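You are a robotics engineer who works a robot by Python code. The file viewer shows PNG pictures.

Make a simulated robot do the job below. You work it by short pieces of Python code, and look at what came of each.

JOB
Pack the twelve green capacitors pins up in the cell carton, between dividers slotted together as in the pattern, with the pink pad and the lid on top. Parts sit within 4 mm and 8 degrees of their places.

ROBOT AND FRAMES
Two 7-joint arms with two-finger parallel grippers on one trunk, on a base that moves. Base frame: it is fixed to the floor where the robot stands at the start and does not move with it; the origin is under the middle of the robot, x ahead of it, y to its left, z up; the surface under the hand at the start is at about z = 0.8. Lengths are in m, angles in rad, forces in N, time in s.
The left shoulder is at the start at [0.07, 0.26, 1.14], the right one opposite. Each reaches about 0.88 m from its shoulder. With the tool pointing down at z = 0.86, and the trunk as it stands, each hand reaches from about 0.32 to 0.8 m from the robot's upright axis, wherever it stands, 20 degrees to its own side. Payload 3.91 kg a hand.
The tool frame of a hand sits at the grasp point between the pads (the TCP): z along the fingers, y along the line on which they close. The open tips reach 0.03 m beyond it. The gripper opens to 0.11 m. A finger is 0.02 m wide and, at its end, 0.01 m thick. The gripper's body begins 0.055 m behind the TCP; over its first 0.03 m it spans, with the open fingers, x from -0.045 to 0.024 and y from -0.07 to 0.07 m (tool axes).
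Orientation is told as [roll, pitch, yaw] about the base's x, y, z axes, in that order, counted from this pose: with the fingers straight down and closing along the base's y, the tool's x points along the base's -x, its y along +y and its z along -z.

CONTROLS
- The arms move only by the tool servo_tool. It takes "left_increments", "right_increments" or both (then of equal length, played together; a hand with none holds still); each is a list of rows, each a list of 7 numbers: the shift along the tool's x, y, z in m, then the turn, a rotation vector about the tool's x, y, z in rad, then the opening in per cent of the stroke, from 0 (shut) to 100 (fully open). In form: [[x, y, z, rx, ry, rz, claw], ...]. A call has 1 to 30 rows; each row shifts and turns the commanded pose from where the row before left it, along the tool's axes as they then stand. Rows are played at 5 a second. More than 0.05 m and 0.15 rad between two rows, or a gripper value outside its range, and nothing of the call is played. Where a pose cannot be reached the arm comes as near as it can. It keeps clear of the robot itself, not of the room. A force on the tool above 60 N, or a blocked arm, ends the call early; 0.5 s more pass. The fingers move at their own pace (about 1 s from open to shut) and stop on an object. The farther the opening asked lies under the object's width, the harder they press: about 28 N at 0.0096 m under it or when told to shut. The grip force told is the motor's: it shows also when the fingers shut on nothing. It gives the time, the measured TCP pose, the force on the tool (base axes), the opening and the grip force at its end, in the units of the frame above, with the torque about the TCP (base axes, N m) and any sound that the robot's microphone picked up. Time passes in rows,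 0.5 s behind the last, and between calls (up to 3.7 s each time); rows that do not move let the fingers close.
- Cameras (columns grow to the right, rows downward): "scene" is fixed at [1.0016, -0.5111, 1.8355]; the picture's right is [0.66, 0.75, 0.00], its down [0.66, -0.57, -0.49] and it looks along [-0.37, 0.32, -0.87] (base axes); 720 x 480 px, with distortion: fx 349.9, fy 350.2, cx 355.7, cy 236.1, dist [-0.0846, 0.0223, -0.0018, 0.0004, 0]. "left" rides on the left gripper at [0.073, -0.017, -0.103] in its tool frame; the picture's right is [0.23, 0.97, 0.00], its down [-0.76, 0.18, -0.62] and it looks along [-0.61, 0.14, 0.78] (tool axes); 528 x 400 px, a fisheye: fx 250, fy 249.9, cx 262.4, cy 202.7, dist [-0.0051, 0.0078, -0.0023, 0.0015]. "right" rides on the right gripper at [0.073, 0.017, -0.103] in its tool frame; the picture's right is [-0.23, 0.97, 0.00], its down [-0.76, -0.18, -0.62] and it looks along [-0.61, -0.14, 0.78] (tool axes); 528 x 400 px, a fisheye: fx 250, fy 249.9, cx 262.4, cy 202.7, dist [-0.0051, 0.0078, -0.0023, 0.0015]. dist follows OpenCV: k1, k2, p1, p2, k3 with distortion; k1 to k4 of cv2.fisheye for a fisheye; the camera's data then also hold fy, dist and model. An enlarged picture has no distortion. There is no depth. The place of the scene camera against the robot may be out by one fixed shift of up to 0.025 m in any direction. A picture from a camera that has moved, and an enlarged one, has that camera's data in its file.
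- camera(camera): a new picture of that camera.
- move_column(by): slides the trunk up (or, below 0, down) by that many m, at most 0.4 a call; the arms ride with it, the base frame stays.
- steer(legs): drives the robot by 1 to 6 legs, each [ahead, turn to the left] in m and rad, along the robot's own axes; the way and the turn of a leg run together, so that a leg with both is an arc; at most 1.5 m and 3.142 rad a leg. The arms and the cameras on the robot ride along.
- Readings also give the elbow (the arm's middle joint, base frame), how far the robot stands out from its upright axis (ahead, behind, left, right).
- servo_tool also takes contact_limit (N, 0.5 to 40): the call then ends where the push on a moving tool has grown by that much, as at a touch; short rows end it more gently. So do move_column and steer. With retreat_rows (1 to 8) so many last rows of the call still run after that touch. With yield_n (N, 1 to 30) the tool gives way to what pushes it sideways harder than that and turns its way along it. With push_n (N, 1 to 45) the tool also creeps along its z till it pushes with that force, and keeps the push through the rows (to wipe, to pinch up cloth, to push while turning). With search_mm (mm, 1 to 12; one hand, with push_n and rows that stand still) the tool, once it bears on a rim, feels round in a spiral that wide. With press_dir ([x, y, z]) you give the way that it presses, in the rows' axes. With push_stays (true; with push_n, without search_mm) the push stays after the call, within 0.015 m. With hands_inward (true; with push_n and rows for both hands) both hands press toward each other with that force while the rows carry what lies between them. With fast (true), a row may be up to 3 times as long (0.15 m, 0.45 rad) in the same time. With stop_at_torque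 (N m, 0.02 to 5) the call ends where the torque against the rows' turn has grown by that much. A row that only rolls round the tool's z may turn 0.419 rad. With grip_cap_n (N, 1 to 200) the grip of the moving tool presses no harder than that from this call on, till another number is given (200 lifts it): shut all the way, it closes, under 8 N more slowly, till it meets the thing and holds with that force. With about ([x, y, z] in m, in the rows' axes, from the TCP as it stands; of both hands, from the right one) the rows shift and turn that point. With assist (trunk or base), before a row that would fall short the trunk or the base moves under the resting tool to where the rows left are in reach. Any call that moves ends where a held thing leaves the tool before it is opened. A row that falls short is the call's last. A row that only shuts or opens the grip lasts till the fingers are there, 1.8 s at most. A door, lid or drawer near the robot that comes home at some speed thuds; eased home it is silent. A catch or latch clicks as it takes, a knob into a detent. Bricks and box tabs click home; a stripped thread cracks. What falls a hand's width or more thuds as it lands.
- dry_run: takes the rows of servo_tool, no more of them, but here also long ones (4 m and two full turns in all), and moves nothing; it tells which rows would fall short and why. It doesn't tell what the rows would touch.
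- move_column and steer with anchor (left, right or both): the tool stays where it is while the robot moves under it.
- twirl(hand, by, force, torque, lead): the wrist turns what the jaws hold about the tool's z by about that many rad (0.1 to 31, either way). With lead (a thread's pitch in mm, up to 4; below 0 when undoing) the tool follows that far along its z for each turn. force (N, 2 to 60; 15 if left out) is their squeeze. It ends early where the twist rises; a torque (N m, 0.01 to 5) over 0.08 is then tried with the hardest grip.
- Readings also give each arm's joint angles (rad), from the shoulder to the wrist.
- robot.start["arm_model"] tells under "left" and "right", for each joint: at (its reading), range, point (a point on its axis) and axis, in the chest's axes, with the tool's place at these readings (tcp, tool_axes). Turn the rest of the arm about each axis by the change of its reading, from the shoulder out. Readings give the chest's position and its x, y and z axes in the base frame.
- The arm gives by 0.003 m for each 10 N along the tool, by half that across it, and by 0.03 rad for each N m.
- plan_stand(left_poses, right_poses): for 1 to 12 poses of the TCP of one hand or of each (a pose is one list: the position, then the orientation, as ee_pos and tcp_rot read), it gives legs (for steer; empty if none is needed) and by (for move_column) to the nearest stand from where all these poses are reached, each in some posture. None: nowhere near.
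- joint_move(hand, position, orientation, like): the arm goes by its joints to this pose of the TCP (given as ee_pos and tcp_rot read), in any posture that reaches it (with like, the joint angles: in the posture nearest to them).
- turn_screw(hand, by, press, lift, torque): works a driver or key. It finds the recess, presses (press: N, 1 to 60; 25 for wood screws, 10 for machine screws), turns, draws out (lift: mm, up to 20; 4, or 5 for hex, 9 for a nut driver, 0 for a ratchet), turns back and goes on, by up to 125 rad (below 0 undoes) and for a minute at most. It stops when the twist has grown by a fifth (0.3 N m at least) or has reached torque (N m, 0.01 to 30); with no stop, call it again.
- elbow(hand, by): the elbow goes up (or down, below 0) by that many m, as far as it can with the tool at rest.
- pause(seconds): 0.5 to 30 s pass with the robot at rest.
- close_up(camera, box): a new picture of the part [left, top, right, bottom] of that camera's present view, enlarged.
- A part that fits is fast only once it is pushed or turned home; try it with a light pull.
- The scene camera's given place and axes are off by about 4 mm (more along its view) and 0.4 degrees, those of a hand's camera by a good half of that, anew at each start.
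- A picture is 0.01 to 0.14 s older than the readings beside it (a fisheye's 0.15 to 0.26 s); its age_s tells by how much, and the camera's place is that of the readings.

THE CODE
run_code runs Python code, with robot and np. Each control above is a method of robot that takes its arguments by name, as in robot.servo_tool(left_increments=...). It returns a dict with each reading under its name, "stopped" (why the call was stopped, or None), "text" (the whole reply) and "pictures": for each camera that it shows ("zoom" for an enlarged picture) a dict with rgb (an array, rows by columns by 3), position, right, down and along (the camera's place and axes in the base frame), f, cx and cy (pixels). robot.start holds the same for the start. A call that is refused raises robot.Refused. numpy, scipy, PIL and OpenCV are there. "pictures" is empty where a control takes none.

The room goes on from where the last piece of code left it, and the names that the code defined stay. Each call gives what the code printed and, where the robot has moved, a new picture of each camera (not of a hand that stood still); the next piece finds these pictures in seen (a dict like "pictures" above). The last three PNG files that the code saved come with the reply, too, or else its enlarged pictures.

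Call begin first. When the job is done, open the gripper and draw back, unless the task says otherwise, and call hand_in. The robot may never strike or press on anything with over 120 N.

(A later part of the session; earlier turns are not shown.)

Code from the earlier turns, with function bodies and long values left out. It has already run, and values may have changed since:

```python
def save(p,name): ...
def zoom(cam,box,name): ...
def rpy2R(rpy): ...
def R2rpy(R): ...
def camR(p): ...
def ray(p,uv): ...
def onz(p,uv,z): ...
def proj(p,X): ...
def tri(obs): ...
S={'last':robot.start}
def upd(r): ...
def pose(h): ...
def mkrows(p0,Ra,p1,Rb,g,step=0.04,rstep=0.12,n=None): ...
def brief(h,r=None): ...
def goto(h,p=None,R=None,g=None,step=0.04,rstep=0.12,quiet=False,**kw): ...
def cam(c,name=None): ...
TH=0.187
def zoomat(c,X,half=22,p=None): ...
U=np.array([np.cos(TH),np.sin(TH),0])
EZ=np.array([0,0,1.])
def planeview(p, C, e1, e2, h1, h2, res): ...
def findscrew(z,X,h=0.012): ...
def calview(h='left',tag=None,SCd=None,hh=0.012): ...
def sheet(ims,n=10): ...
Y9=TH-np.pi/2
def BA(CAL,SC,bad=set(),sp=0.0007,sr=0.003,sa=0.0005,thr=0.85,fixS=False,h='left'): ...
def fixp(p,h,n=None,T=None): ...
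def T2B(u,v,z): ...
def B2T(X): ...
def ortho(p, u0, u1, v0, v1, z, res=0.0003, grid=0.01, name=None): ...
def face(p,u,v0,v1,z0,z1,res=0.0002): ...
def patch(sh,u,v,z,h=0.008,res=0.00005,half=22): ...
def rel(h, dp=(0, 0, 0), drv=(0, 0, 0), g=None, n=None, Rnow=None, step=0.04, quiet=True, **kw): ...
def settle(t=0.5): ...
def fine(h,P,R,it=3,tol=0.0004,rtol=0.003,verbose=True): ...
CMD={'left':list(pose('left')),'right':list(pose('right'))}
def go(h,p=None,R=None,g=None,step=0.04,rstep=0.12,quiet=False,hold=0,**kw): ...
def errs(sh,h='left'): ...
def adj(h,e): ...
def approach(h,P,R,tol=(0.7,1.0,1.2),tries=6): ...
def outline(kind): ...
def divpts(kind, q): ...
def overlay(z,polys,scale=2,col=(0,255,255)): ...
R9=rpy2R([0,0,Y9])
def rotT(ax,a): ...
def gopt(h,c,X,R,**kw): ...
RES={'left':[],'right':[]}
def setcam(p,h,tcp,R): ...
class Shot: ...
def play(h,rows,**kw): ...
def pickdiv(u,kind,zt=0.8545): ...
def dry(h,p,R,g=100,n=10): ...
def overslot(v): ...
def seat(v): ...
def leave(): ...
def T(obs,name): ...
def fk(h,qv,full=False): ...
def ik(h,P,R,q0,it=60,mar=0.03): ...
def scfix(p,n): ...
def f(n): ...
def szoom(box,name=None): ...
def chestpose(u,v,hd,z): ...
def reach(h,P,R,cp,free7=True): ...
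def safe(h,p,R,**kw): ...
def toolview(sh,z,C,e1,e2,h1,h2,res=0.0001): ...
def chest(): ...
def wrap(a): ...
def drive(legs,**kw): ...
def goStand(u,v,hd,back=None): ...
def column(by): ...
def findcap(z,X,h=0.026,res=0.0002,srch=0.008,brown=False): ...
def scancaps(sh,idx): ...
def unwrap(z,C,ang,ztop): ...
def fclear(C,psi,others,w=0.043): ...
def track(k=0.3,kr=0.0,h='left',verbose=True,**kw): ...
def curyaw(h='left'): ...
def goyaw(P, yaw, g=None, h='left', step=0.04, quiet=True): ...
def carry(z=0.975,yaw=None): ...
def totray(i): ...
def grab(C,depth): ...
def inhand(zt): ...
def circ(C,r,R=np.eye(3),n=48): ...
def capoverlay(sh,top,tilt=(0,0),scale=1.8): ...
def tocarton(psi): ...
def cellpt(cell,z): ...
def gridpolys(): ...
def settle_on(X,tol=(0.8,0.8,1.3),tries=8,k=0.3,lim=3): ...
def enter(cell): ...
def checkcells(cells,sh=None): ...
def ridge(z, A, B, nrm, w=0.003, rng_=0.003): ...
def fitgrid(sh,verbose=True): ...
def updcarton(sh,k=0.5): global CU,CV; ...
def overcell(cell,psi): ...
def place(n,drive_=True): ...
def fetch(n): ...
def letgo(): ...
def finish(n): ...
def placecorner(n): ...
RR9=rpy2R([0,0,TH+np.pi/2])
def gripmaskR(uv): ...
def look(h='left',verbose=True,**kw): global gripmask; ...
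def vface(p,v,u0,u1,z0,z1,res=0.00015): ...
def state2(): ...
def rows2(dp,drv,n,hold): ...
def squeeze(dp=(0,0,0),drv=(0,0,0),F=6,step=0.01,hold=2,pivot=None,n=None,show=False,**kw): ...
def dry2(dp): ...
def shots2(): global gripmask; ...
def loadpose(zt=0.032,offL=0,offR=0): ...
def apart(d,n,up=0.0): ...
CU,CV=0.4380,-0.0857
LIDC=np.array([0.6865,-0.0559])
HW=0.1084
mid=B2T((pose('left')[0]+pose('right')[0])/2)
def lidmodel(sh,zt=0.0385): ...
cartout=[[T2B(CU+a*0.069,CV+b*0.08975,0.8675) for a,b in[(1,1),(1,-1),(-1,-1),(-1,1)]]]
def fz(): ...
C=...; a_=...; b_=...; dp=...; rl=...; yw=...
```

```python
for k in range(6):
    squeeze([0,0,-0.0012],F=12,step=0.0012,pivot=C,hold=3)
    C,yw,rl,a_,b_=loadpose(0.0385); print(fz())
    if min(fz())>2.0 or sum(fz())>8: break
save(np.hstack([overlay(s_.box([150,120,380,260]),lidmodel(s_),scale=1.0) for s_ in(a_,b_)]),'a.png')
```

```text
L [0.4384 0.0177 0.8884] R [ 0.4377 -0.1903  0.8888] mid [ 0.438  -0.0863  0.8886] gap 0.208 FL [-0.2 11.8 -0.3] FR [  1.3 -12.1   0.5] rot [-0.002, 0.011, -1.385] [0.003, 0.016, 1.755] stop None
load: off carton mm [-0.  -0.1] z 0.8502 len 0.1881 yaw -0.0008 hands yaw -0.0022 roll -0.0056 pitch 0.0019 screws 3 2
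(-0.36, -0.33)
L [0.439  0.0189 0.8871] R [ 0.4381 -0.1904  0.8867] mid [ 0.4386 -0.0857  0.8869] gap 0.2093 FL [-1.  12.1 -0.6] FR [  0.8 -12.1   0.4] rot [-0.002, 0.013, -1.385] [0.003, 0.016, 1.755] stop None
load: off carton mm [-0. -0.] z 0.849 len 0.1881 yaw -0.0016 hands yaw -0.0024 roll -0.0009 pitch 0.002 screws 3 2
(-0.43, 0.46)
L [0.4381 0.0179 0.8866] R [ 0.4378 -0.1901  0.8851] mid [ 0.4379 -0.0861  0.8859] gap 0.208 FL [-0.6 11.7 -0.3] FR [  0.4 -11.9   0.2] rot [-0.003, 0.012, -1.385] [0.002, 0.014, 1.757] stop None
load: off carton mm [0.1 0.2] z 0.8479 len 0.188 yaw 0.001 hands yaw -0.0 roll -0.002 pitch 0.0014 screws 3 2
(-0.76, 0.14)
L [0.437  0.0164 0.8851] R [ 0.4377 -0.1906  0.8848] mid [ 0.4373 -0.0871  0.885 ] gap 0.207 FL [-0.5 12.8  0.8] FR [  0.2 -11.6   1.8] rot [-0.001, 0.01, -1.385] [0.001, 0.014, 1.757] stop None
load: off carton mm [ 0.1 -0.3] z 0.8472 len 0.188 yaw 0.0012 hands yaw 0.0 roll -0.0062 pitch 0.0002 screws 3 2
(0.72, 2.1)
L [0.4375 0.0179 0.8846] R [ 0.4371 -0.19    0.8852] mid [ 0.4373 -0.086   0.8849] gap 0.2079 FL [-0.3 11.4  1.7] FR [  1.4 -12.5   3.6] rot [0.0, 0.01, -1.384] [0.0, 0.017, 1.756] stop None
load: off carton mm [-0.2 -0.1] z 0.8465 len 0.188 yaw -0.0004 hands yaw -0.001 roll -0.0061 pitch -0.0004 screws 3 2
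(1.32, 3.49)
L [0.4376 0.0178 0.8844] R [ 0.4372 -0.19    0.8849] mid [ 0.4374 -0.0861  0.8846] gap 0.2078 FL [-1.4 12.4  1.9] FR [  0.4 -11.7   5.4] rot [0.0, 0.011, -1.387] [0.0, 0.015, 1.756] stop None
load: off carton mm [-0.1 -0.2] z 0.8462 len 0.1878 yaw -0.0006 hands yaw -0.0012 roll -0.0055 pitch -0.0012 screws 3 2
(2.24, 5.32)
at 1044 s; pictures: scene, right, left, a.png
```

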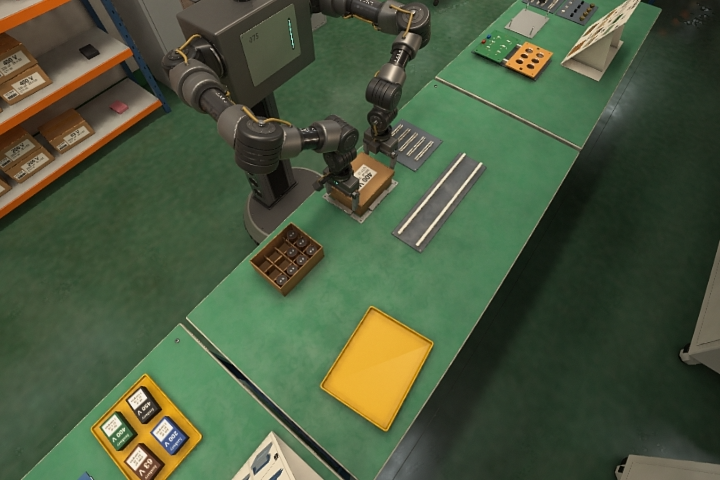

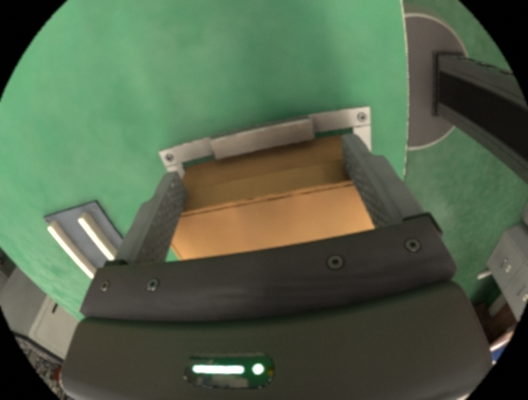

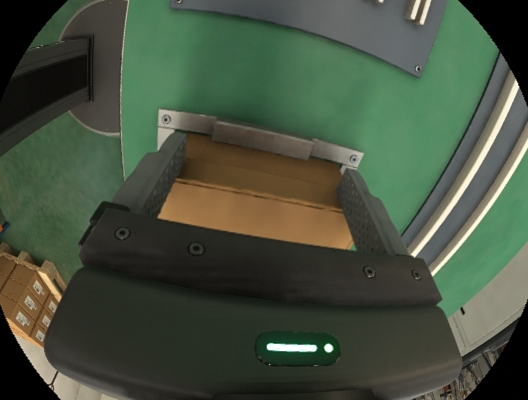

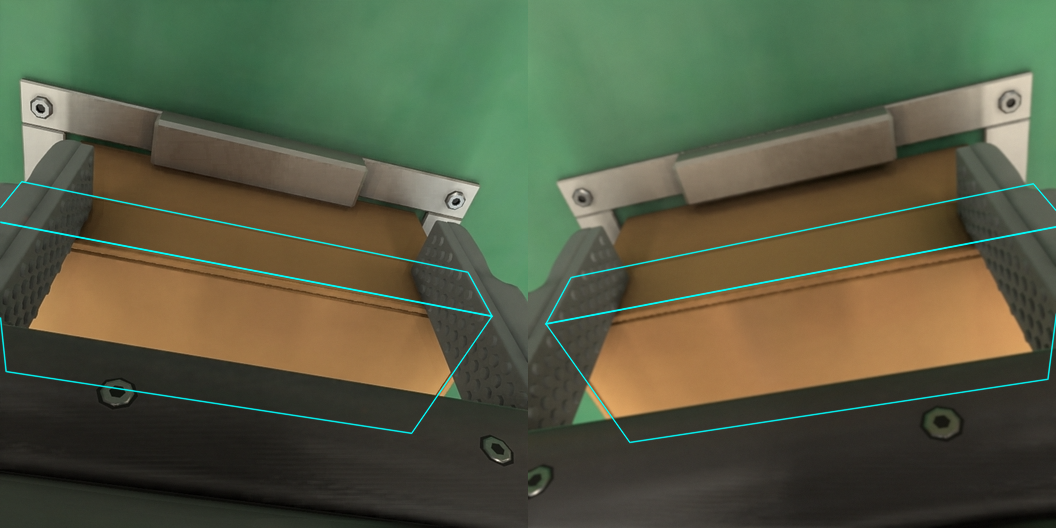

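```python
squeeze([0,0,0.001],F=4,step=0.001,hold=5,pivot=C)
apart(0.008,2,0.0); apart(0.025,4,0.07)
safe('right',T2B(0.45,-0.36,1.03),RR9,g=100,quiet=True)
VERB=True
safe('left',T2B(CU,CV,0.95),R9,g=60,quiet=True); track(0.5,0.3)
go('left',T2B(CU,CV,0.912),R9,step=0.015,quiet=True); track(0.4)
go('left',T2B(CU,CV,0.896),R9,step=0.002,contact_limit=3); z0=pose('left')[0][2]
r=upd(robot.servo_tool(left_increments=[[0,0,0,0,0,0,60]]*8,push_n=12)); CMD['left']=list(pose('left')); brief('left'); print('sank mm',(z0-pose('left')[0][2])*1000,r['left_mean force'],[l for l in r['text'].split('\n') if 'sound' in l.lower() or 'click' in l.lower()])
go('left',CMD['left'][0]+[0,0,0.02],R9,step=0.005,quiet=True)
goyaw(T2B(0.44,-0.075,0.985),Y9,g=100); s1_=track(0.5,0.3)
lc=[(CU+a*0.072,CV+b*0.093) for a,b in[(1,1),(1,-1),(-1,1),(-1,-1)]]
r1=[patch(s1_,u,v,0.8705) for u,v in lc]
goyaw(T2B(0.44,-0.09,0.99),TH-np.pi,g=100); s2_=track(0.5,0.3)
r2=[patch(s2_,u,v,0.8705) for u,v in lc]
save(np.vstack([np.hstack(r1),np.hstack(r2)]),'a.png')
```

```text
L [0.4373 0.0183 0.8849] R [ 0.4379 -0.1916  0.884 ] mid [ 0.4376 -0.0866  0.8844] gap 0.2099 FL [-0.4  4.6  0.6] FR [ 0.  -5.   2.7] rot [0.001, 0.002, -1.383] [0.0, 0.007, 1.758] stop None
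L [0.4368 0.025  0.8848] R [ 0.4367 -0.1968  0.8839] mid [ 0.4367 -0.0859  0.8843] gap 0.2219 FL [-0.9 -0.2  0.1] FR [0.2 0.9 0. ] rot [-0.003, -0.001, -1.383] [-0.001, 0.004, 1.757] stop None
[]
L [0.4366 0.0501 0.9544] R [ 0.437  -0.2211  0.954 ] mid [ 0.4368 -0.0855  0.9542] gap 0.2712 FL [ 0.7  0.3 -1. ] FR [ 0.4  0.2 -0.5] rot [-0.003, -0.001, -1.383] [-0.001, 0.004, 1.757] stop None
[]
  look [] err [ 0.3  0.5  0.2 -3.4 -3.3  1.7] F [-0.4, -0.1, -0.8] T [0.01, -0.02, -0.01]
  look [] err [ 0.1 -0.8 -0.3 -2.8 -4.2  2.7] F [0.0, 0.4, -0.8] T [0.04, -0.01, 0.03]
left t 1055.2 pos [ 0.4459 -0.0024  0.9038] rot [ 0.002 -0.002 -1.381] F [0.5, 0.4, 0.4] T [0.01, 0.07, 0.0] w 0.0659 gf 0.0 stopped: stopped in row 6 (left hand): the force on the tool changed by as much as was asked; the commanded pose now lies on the row's line, as far along as the tool got
left t 1057.1 pos [ 0.4454 -0.0033  0.9022] rot [ 0.002 -0.002 -1.381] F [0.5, 0.0, 12.2] T [0.0, 0.24, -0.09] w 0.0659 gf 0.0 stopped: None
sank mm 1.6000000000000458 [-0.08, 1.0, 9.96] []
  look ['c2'] err [ 1.6  0.7 -5.3  2.2  1.5 -4.5] F [0.9, 0.6, -0.1] T [0.02, -0.02, -0.03]
  look ['c2', 'r0', 'r1', 'c1'] err [ 0.1  0.4 -3.2 10.7  0.4 -2.5] F [0.0, -0.7, 0.5] T [-0.01, 0.01, -0.01]
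at 1064 s; pictures: scene, right, left, a.png
```

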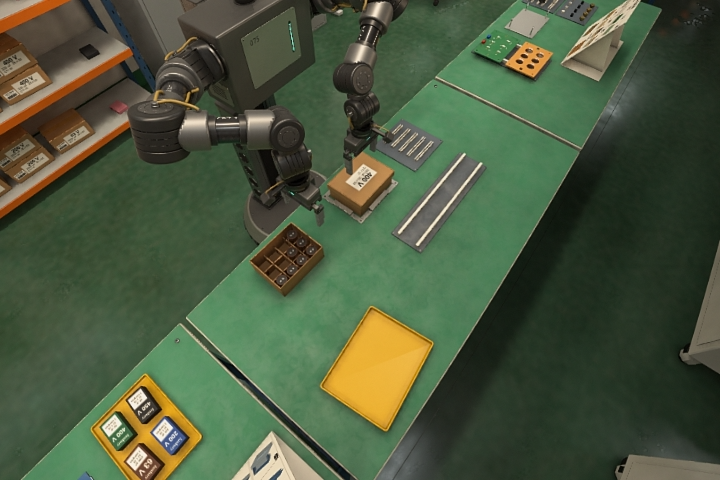

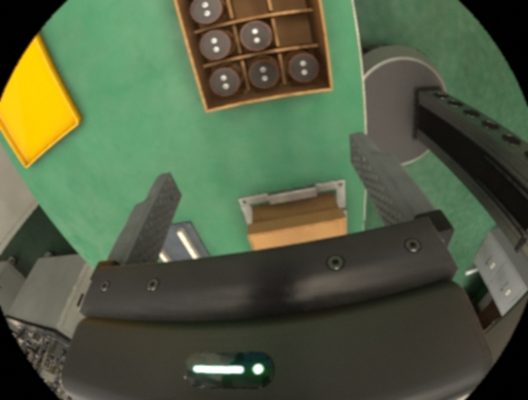

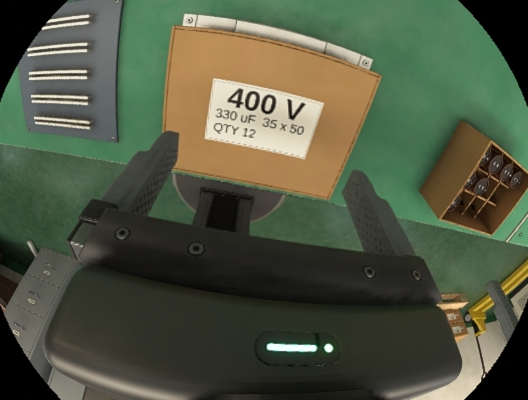

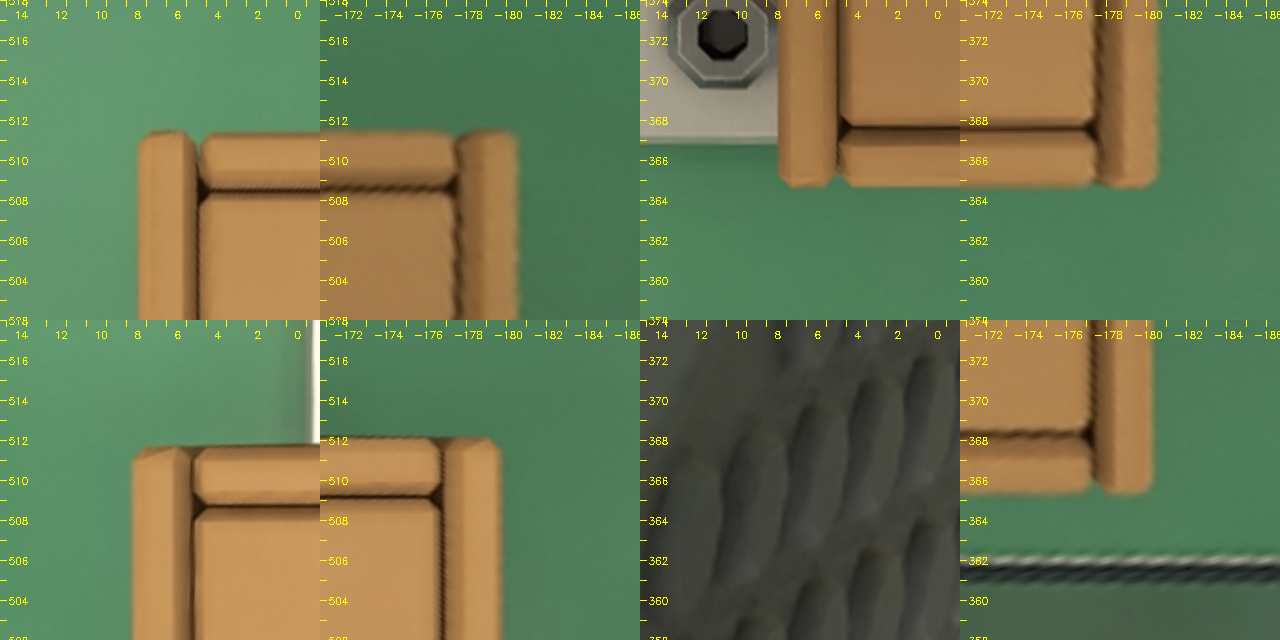

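```python
goyaw(T2B(0.42,0.2,1.08),Y9,g=100)
safe('right',T2B(0.42,-0.36,1.08),RR9,g=100,quiet=True)
drive([[-0.15,0]])
save(szoom([240,105,500,300]),'a.png'); save(szoom([320,145,405,225]),'b.png')
print(S['last']['left_width'],S['last']['right_width'])
```

```text
drove [[-0.15, 0.0]] -> T [-0.2125 -0.0572  1.2244] hd-TH 0.007 read [-0.2009, -0.0976, 0.196] stopped None
0.1098 0.11
at 1070 s; pictures: scene, right, left, a.png, b.png
```

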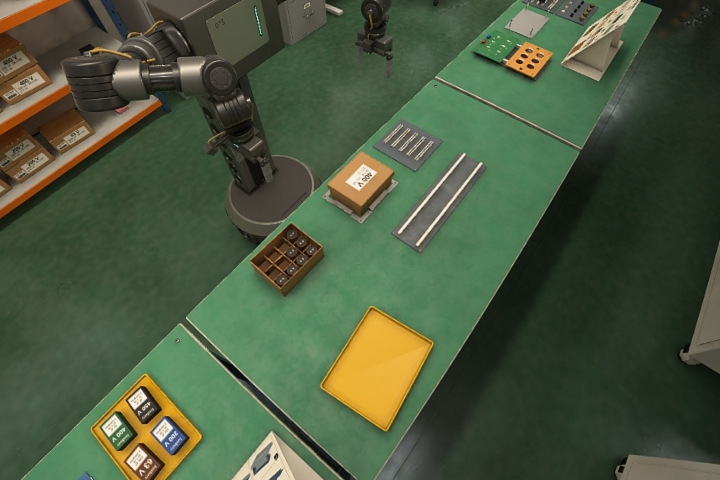

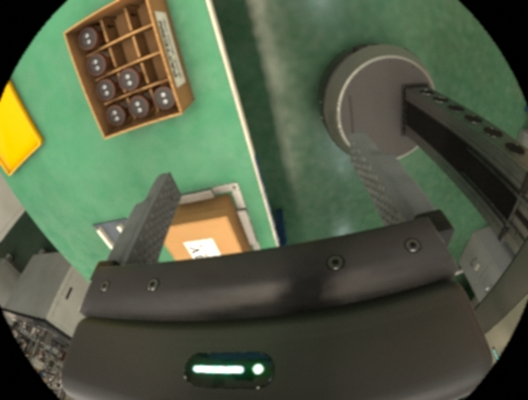

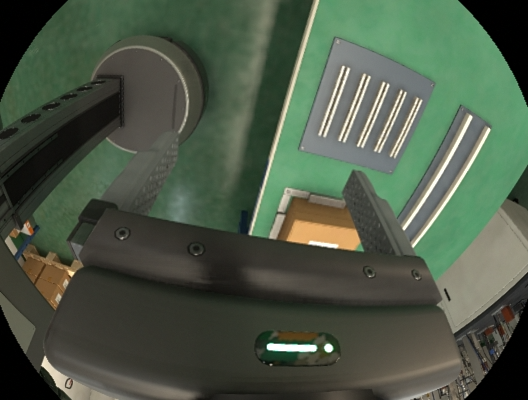

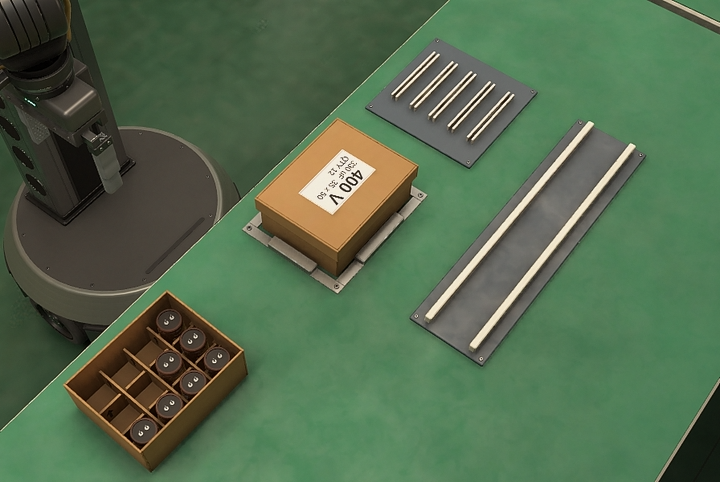

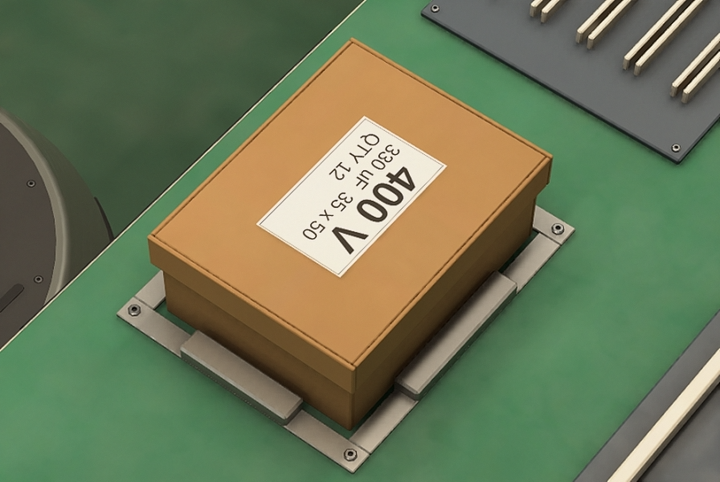

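Request:
hand_in()

```text
Handed in.
```

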